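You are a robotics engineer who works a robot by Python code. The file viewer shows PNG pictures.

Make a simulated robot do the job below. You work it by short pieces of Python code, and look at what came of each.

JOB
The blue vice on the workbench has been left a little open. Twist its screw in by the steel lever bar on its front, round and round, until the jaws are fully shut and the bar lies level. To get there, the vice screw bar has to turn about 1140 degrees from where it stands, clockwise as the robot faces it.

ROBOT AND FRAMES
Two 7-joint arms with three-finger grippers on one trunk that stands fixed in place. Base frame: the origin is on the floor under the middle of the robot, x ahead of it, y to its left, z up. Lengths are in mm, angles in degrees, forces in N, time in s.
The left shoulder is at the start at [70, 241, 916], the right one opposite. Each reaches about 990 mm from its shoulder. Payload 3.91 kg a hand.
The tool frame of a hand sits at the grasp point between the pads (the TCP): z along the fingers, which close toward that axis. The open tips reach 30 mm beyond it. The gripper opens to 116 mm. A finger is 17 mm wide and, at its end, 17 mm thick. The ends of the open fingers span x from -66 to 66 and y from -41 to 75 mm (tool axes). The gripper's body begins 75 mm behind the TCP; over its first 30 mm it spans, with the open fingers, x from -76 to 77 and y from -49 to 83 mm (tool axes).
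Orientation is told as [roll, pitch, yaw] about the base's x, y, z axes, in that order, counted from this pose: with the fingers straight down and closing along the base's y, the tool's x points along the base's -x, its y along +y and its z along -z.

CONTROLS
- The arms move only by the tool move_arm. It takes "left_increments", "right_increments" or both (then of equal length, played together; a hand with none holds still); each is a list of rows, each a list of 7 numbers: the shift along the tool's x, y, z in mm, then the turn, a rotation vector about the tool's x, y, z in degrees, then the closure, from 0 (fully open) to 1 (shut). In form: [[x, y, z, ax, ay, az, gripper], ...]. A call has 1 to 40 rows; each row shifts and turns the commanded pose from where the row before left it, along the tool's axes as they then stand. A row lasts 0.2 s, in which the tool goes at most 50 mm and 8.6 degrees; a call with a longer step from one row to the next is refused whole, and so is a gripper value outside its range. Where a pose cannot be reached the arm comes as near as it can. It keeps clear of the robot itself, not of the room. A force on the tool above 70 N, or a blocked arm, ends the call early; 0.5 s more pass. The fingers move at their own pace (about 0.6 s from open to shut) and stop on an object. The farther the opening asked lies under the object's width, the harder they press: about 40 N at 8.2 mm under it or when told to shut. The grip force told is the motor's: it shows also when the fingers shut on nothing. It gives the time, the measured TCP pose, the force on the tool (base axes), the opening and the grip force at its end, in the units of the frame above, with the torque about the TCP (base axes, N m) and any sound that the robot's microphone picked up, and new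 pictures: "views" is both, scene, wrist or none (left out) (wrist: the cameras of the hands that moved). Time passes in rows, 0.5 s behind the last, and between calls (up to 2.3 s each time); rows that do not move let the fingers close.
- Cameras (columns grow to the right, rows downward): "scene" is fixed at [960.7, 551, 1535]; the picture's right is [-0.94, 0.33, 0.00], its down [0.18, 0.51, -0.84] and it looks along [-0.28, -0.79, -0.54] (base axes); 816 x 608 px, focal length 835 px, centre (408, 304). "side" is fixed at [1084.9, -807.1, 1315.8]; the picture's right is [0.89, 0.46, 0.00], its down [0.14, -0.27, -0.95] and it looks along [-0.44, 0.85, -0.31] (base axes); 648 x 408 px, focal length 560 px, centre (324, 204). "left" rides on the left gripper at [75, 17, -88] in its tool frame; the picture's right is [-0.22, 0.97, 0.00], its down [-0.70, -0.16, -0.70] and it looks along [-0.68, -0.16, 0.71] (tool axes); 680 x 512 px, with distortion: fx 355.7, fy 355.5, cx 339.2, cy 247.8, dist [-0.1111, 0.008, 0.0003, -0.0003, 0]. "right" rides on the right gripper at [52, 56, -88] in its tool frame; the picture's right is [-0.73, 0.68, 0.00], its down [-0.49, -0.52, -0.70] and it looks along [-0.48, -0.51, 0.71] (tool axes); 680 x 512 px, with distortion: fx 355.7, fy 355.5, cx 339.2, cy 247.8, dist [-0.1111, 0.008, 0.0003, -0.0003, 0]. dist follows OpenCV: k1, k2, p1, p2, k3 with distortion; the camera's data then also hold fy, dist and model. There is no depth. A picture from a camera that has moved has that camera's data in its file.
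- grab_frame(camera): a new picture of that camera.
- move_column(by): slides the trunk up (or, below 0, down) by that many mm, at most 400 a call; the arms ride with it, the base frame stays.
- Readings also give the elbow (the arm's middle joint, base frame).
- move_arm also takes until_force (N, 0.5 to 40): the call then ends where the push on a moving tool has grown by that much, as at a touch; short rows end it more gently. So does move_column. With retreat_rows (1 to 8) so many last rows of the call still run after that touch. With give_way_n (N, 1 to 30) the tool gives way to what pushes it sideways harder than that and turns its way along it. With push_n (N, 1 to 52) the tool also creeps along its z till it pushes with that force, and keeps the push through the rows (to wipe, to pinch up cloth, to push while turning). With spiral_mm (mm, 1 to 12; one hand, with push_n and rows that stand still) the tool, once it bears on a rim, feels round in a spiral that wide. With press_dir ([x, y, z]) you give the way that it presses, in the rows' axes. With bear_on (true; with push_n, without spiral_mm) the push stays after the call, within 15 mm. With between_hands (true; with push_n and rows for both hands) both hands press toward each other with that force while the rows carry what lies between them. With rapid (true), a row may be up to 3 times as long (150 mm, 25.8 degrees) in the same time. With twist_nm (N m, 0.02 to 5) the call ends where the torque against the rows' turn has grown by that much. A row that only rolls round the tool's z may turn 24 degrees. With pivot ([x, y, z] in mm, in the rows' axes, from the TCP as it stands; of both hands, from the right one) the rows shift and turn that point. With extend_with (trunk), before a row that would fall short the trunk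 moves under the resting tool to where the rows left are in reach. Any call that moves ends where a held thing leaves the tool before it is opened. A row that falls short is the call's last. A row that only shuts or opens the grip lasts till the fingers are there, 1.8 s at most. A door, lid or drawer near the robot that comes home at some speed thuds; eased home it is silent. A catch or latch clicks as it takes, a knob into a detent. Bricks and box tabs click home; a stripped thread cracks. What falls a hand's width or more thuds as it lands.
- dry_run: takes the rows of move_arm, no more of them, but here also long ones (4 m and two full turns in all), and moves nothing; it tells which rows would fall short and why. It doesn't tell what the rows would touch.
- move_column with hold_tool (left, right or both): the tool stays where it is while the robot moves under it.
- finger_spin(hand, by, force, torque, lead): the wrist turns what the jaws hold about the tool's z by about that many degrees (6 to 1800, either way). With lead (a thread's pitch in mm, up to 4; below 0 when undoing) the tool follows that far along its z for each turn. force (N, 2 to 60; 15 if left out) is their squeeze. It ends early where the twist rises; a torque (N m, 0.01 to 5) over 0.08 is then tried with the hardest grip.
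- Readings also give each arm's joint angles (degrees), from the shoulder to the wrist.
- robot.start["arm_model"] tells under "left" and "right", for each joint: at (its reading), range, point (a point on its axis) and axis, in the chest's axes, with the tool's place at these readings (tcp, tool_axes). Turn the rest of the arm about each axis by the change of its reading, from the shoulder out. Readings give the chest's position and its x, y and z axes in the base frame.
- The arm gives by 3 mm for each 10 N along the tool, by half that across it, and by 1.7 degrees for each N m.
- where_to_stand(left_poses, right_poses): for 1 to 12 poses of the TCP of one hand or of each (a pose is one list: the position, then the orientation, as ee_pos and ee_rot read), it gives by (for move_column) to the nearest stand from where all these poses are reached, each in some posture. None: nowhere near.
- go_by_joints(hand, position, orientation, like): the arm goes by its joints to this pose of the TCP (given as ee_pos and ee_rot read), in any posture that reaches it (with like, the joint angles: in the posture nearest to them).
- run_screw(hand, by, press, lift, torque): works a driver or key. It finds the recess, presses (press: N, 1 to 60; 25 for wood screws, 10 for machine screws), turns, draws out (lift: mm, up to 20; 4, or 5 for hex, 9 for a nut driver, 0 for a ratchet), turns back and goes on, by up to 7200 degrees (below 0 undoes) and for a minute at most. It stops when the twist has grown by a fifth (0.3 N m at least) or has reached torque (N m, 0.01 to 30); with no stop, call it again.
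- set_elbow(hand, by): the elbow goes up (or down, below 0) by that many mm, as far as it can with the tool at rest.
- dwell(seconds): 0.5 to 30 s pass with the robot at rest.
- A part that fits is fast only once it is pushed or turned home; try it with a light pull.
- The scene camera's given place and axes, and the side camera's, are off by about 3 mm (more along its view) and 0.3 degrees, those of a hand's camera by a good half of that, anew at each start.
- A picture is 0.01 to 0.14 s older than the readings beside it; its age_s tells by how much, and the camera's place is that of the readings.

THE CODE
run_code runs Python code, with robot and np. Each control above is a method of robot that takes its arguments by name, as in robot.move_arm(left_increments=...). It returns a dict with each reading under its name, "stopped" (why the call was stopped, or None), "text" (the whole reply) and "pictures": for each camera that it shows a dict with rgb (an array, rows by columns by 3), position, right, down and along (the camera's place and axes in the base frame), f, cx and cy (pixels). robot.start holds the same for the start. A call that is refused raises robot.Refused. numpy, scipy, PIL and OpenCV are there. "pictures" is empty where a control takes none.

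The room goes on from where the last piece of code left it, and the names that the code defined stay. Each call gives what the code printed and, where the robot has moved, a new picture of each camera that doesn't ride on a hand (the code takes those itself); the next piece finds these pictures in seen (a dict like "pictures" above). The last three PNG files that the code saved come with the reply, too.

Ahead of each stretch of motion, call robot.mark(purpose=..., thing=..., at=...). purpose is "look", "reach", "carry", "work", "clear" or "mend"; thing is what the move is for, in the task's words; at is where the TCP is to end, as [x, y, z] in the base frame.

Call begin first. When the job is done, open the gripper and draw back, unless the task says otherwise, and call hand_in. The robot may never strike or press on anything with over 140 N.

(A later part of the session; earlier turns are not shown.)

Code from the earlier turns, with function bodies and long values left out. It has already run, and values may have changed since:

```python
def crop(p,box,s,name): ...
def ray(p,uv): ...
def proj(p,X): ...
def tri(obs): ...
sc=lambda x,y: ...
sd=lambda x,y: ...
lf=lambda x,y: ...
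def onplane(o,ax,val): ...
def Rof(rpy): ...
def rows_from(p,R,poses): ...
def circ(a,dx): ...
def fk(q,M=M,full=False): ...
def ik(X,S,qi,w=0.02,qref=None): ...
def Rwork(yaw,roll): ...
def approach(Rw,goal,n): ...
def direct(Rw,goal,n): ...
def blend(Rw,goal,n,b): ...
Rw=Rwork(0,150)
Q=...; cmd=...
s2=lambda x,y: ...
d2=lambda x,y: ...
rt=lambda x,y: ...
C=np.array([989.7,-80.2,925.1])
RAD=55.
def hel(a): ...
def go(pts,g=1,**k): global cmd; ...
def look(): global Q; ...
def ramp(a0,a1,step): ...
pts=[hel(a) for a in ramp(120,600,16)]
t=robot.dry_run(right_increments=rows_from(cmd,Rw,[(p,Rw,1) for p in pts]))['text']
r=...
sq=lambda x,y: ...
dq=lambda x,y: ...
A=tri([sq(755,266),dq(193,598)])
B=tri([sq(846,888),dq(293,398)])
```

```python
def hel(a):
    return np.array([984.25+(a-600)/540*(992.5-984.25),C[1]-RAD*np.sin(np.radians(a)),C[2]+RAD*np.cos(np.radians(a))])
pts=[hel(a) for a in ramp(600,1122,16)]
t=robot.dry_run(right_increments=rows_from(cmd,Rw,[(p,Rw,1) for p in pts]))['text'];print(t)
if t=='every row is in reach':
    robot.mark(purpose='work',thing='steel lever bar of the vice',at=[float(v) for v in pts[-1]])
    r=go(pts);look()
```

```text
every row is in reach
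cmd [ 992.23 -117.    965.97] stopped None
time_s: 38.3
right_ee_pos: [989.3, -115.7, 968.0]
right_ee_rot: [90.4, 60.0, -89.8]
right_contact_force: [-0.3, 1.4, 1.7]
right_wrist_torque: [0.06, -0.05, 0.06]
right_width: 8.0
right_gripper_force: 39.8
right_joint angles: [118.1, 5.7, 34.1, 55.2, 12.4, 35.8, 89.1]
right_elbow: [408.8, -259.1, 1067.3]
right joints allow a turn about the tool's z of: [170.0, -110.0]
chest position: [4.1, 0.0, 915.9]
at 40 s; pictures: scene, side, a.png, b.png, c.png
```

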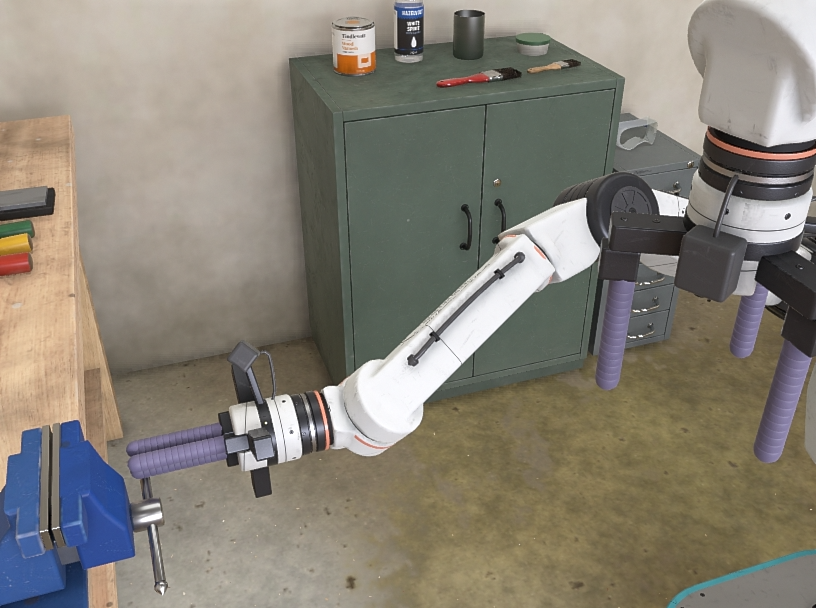

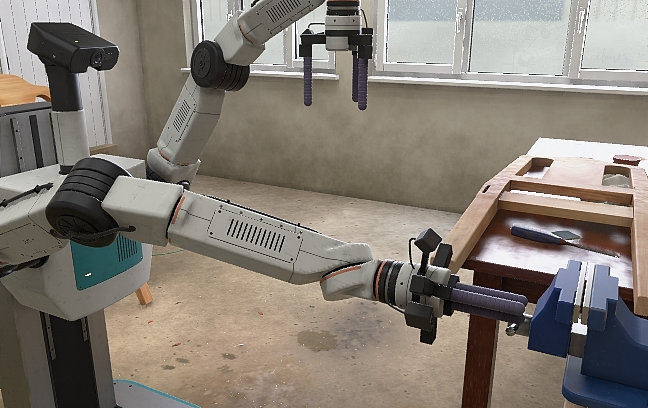

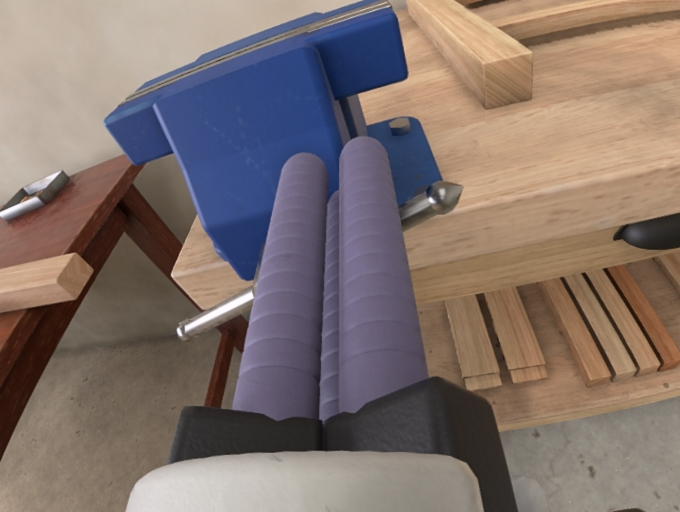

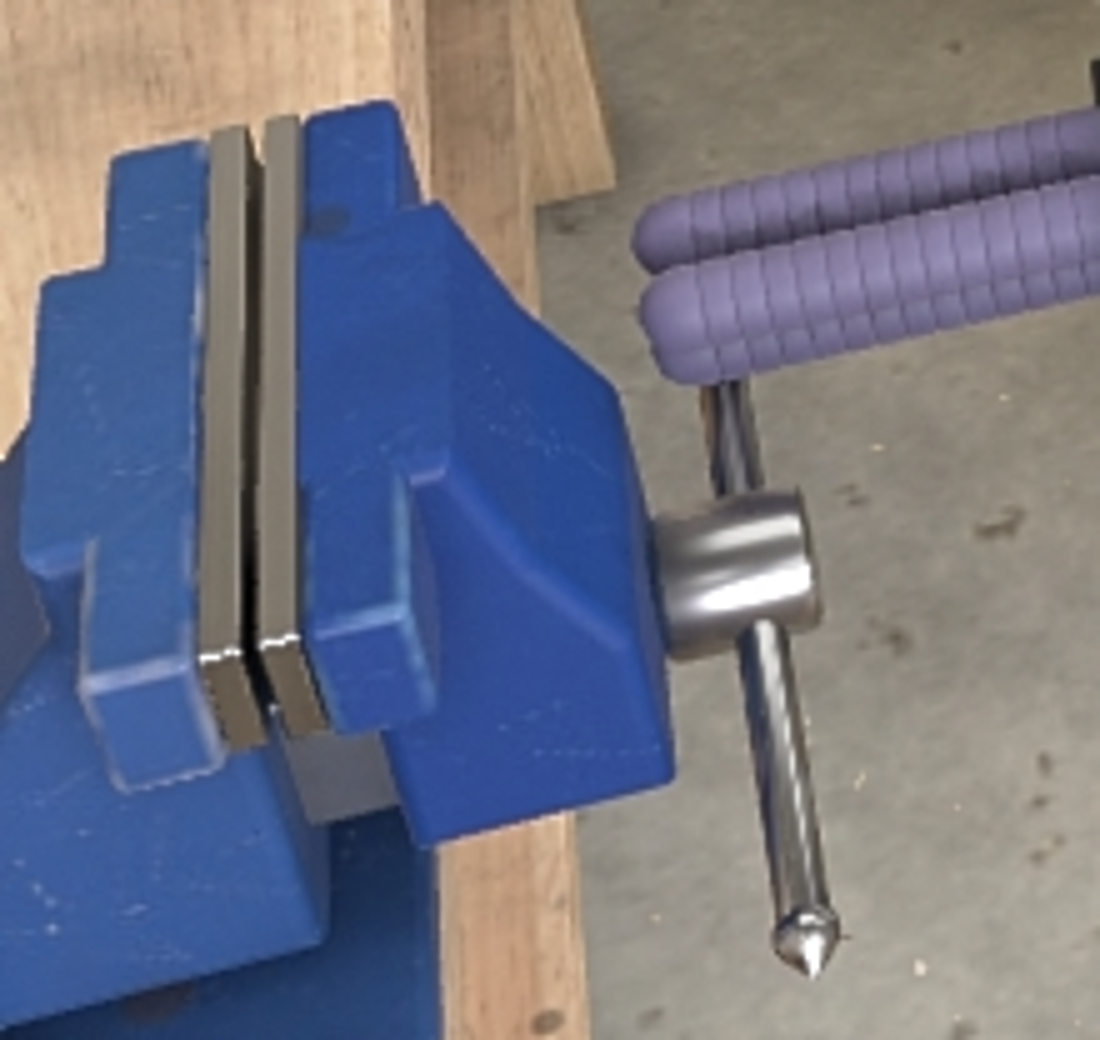

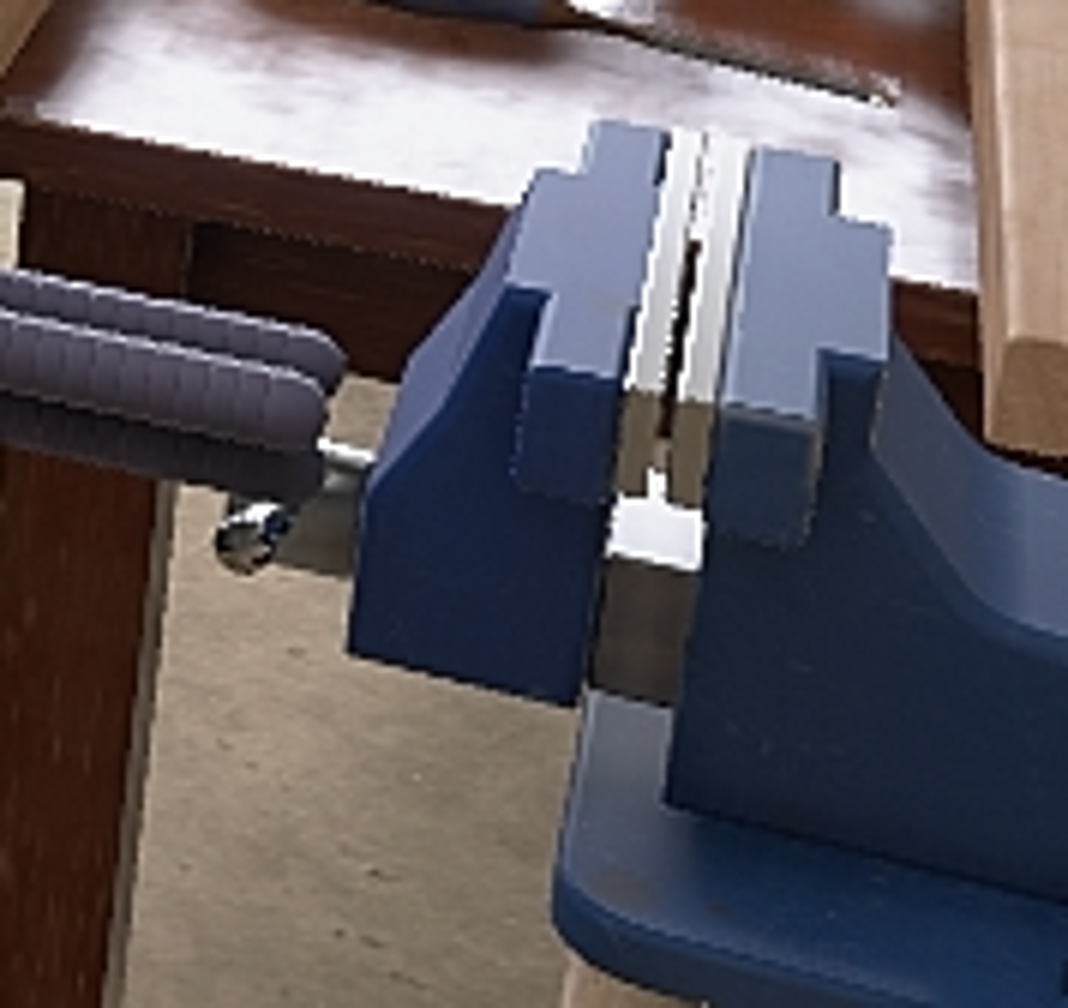

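```python
pts=[hel(a) for a in (1125,1129,1133,1136,1138,1140,1142,1143.5,1145,1146)]
robot.mark(purpose='work',thing='steel lever bar of the vice',at=[float(v) for v in pts[-1]])
r=go(pts,until_force=12);look()
```

```text
cmd [ 992.59 -130.45  947.47] stopped None
time_s: 43.2
right_ee_pos: [989.9, -128.4, 952.8]
right_ee_rot: [90.9, 60.1, -89.3]
right_contact_force: [1.1, 2.2, 5.6]
right_wrist_torque: [0.02, -0.12, 0.04]
right_width: 8.0
right_gripper_force: 40.3
right_joint angles: [117.4, 6.8, 33.1, 56.5, 8.2, 36.8, 93.0]
right_elbow: [410.0, -268.1, 1062.0]
right joints allow a turn about the tool's z of: [170.0, -120.0]
chest position: [5.1, 0.5, 914.0]
at 45 s; pictures: scene, side, a.png, b.png, c.png
```

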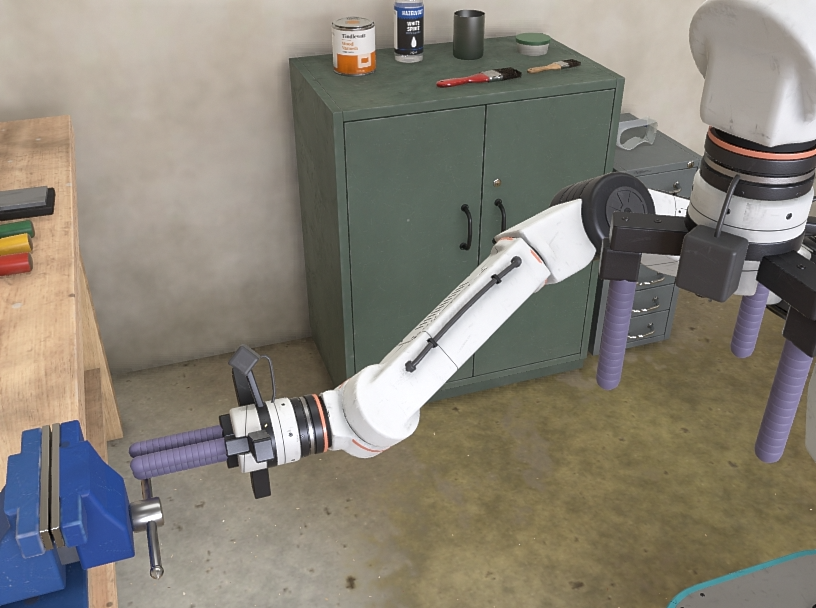

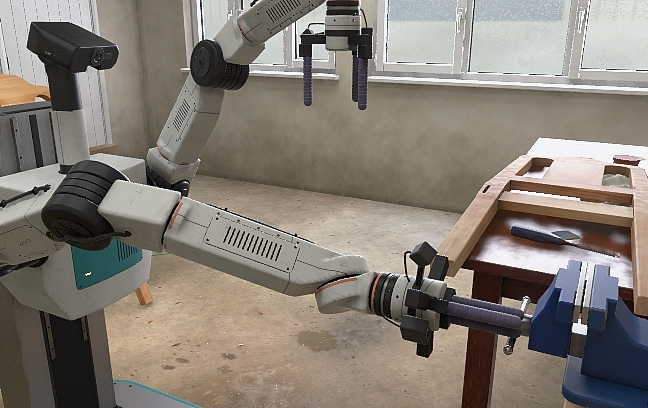

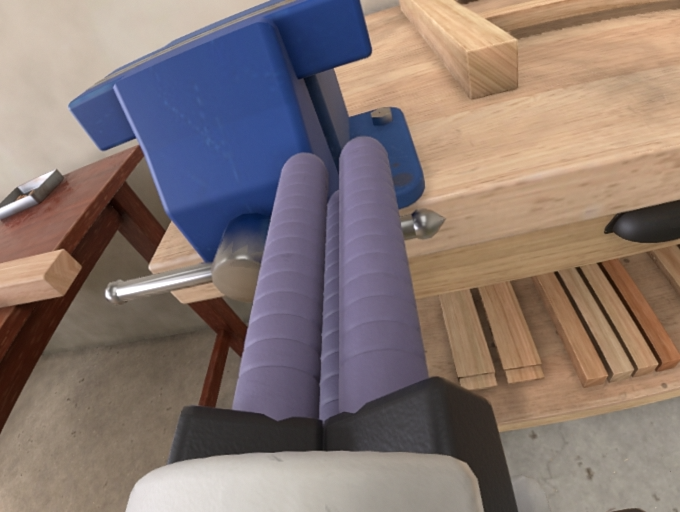

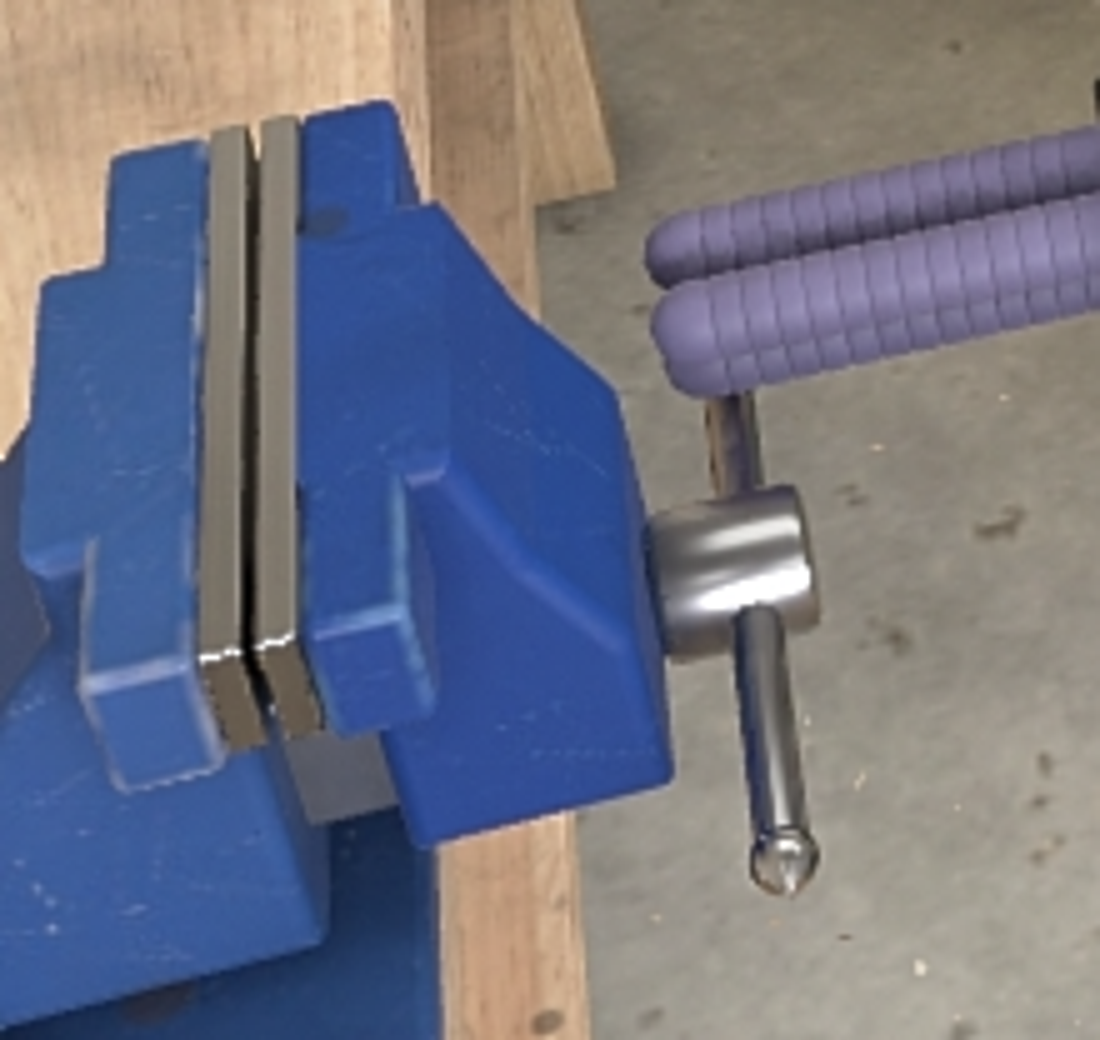

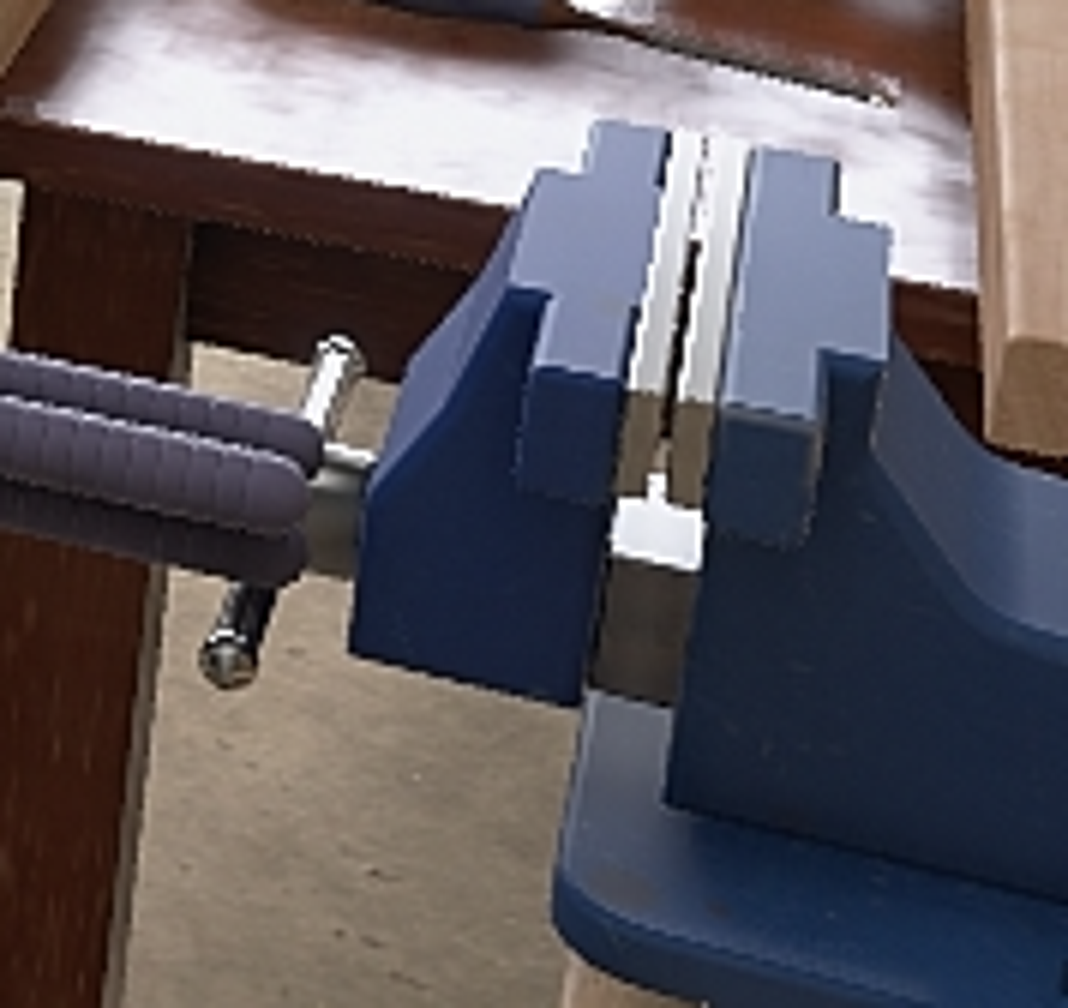

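```python
A=onplane(dq(228,659),0,1008.2);B=tri([sq(785,860),dq(338,362)]);print(A,B,np.degrees(np.arctan2(A[2]-B[0][2],B[0][1]-A[1])))
Qprev=Q
pts=[hel(a) for a in (1147.5,1149,1150.5,1152,1153.5,1155)]
robot.mark(purpose='work',thing='steel lever bar of the vice',at=[float(v) for v in pts[-1]])
r=go(pts,until_force=14);look()
```

```text
[1008.2  -148.6   922.12] (array([1007.95,   -1.74,  923.96]), [array([-1. ,  0.3]), array([-0.6, -0.1])]) -0.7190201868989761
cmd [ 992.73 -133.33  939.34] stopped None
time_s: 47.5
right_ee_pos: [989.6, -128.6, 952.3]
right_ee_rot: [92.5, 60.2, -87.6]
right_contact_force: [-0.4, 6.4, 16.1]
right_wrist_torque: [0.13, -0.32, 0.12]
right_width: 8.0
right_gripper_force: 39.4
right_joint angles: [116.7, 7.1, 33.6, 56.2, 5.8, 37.1, 94.2]
right_elbow: [412.9, -267.8, 1061.0]
right joints allow a turn about the tool's z of: [170.0, -120.0]
chest position: [2.9, 1.3, 916.5]
at 50 s; pictures: scene, side, a.png, b.png, c.png
```

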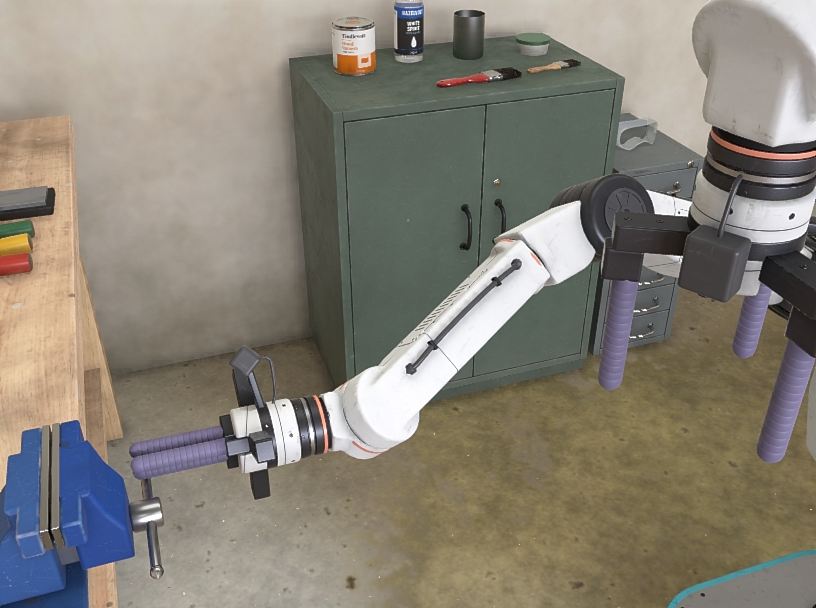

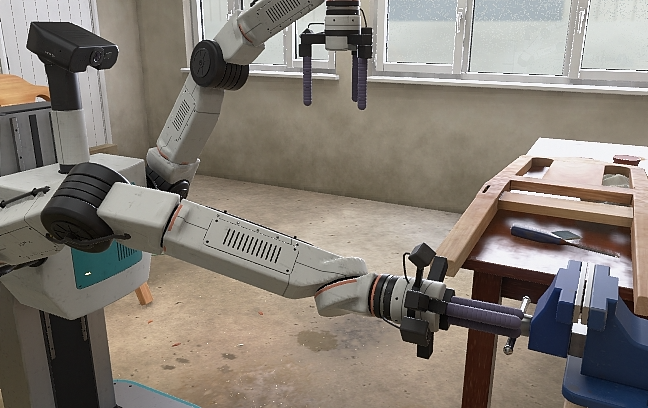

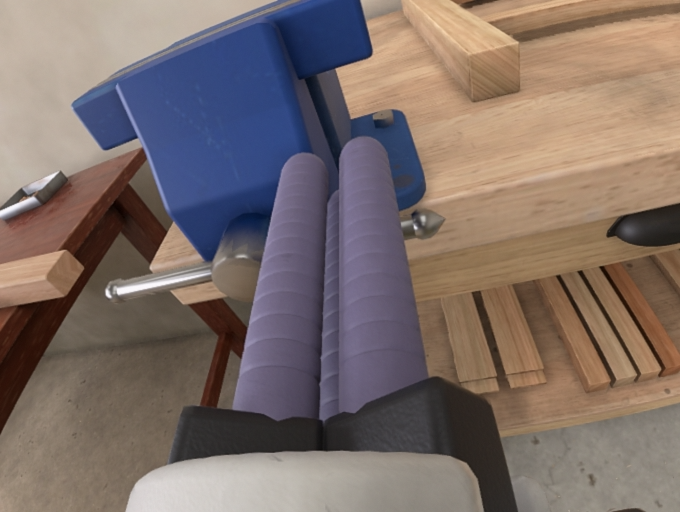

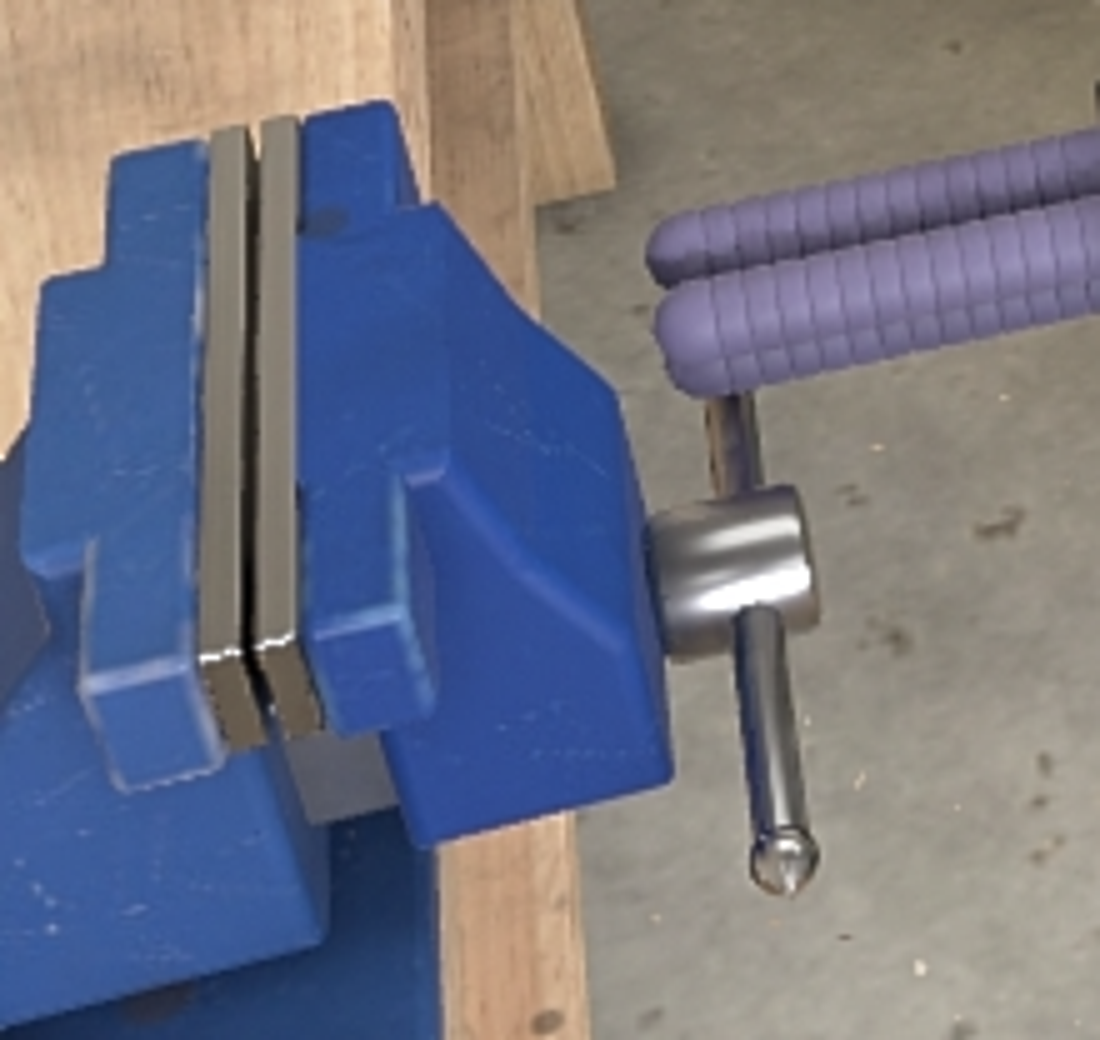

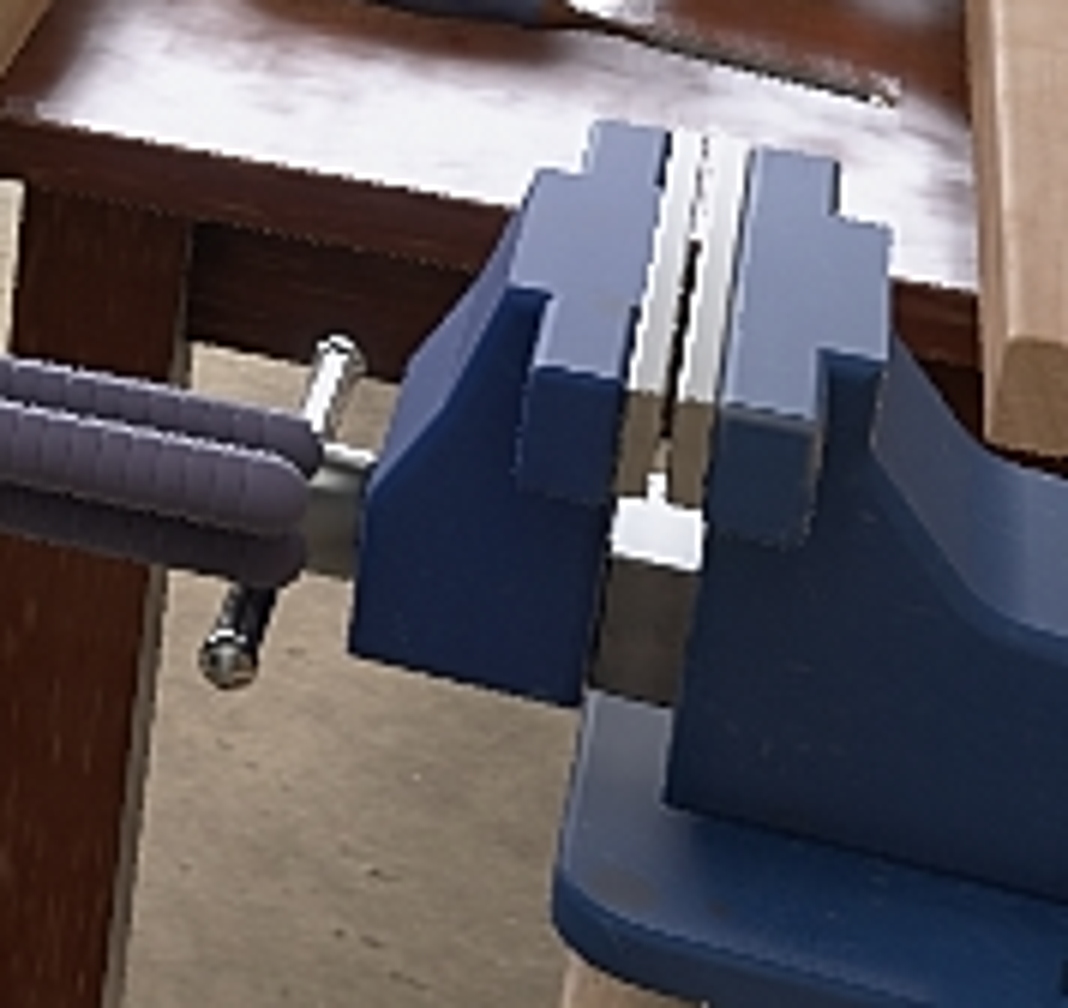

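```python
pts=[np.array(p,float) for p in ([992.3,-131.5,946],[991.5,-129.5,955],[988,-129,964],[976,-130,971],[955,-133,977],[928,-137,983],[900,-142,988],[878,-146,992],[865,-149,994],[860,-150,995])]
robot.mark(purpose='clear',thing='steel lever bar of the vice',at=[float(v) for v in pts[-1]])
r=go(pts,g=[1,1,1,1,1,.75,.45,.15,0,0]);look()
```

```text
cmd [ 860. -150.  995.] stopped None
time_s: 52.7
right_ee_pos: [856.4, -147.6, 995.9]
right_ee_rot: [90.3, 59.9, -89.7]
right_contact_force: [-0.4, 0.0, 0.1]
right_wrist_torque: [0.03, -0.03, 0.01]
right_width: 116.1
right_gripper_force: 0.1
right_joint angles: [139.1, 16.8, 30.0, 92.9, 3.8, 51.9, 91.6]
right_elbow: [324.1, -332.4, 1168.6]
right joints allow a turn about the tool's z of: [180.0, -90.0]
chest position: [3.7, 0.3, 915.0]
at 53 s; pictures: scene, side, a.png, b.png, c.png
```

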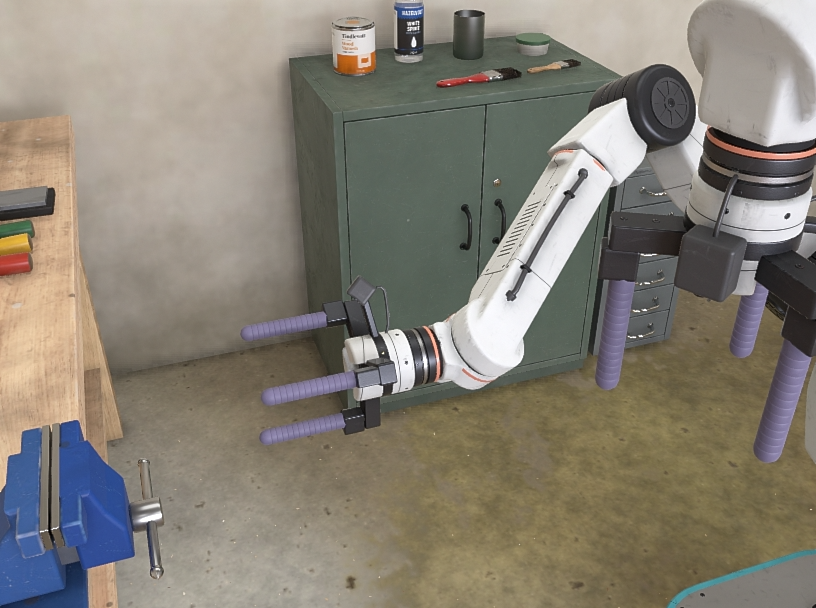

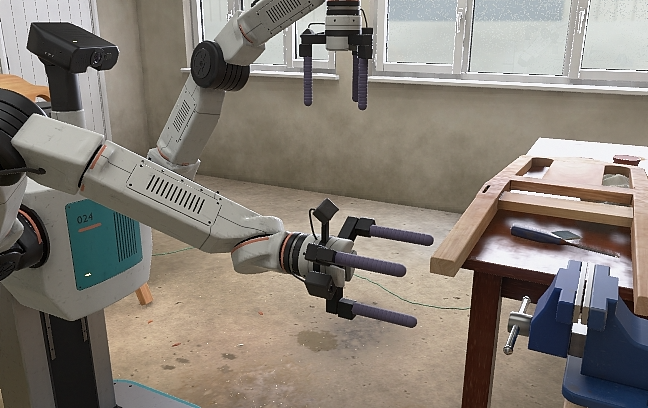

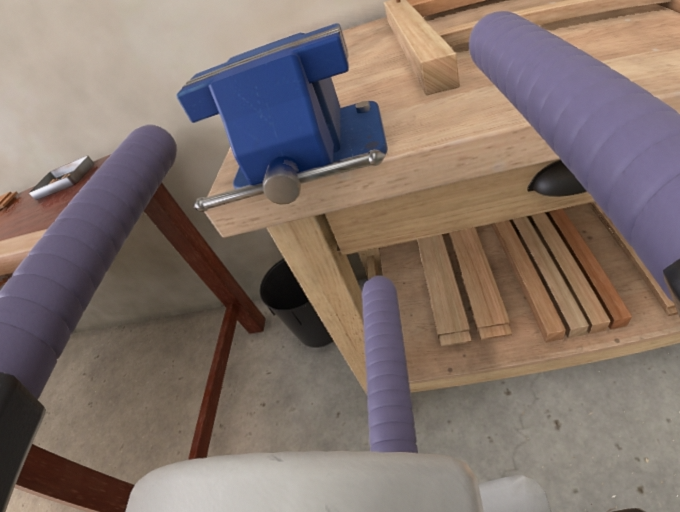

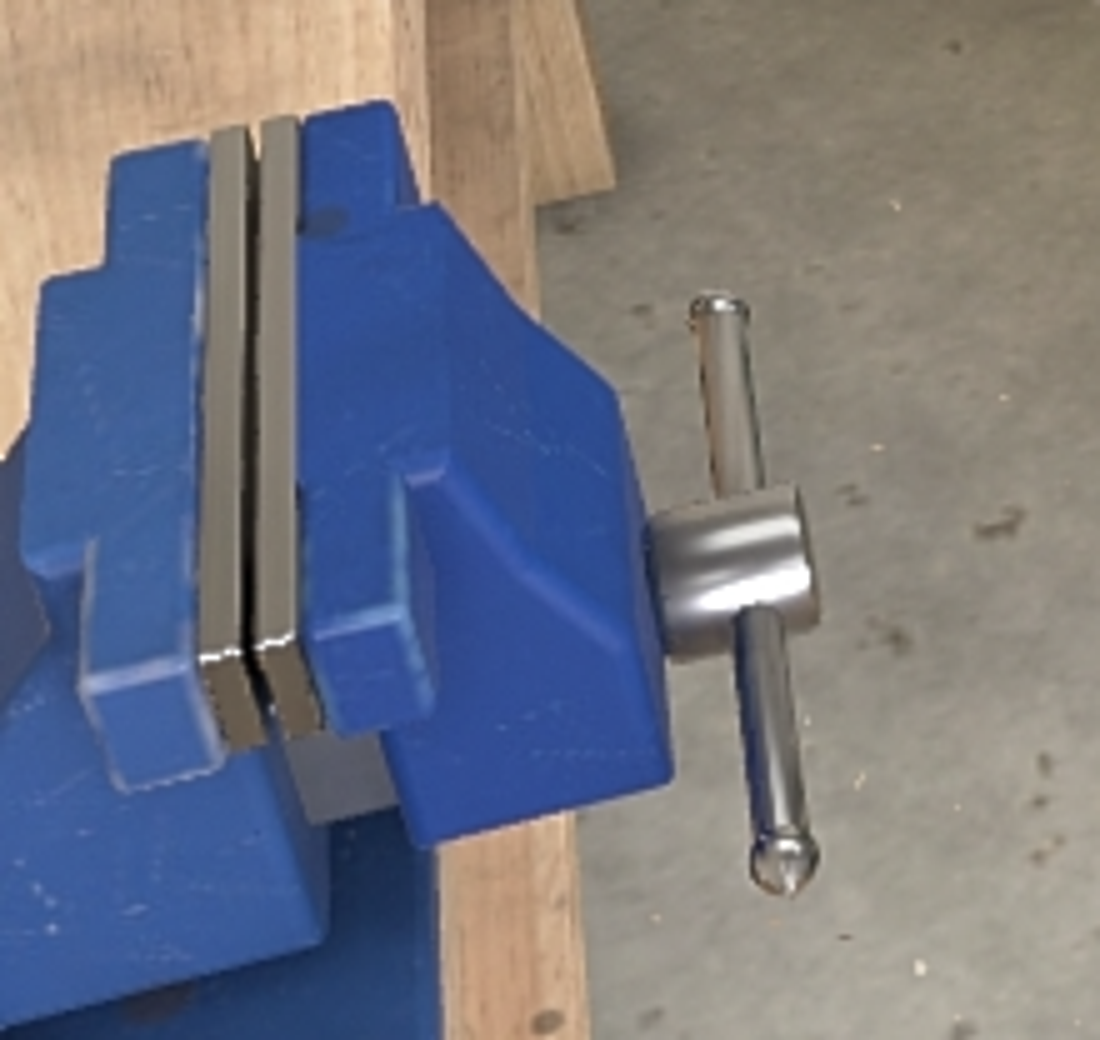

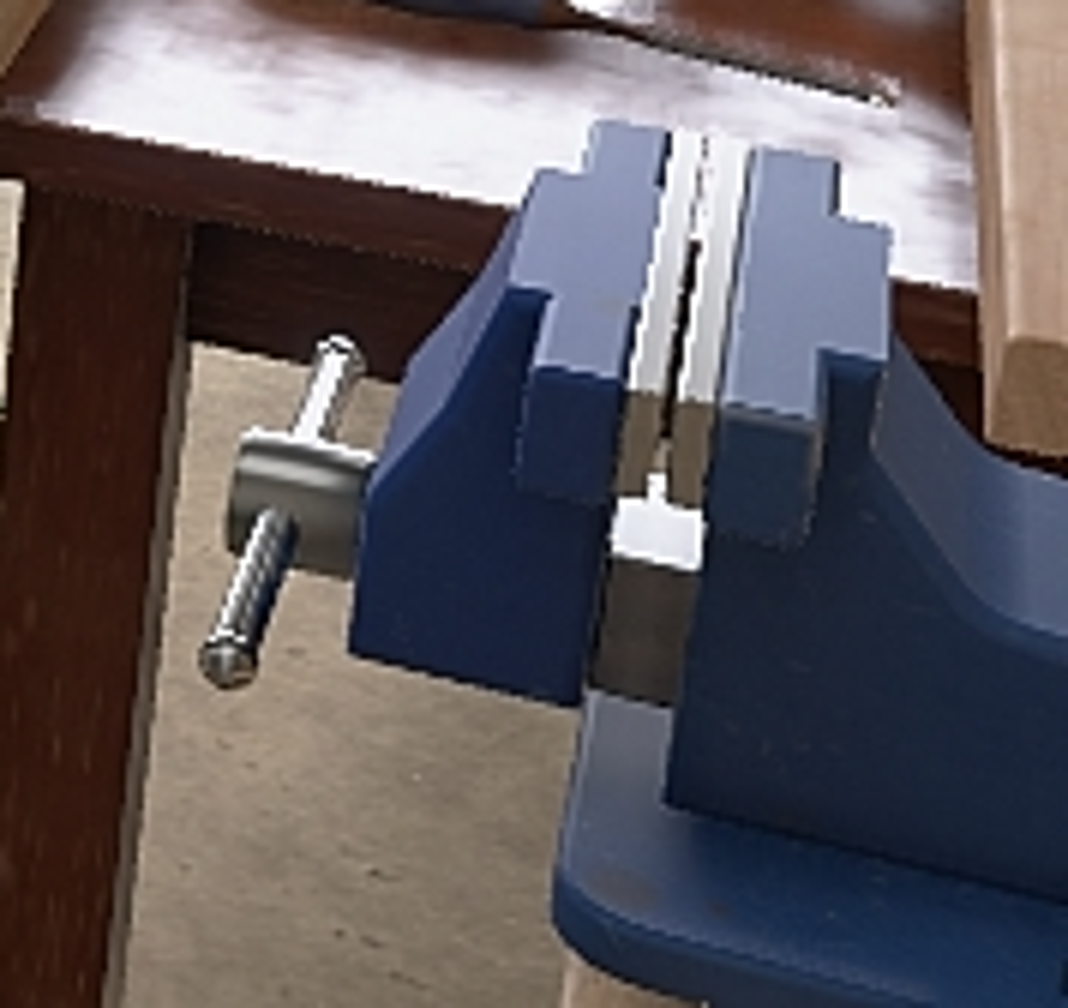

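Request:
hand_in()

```text
Handed in.
```

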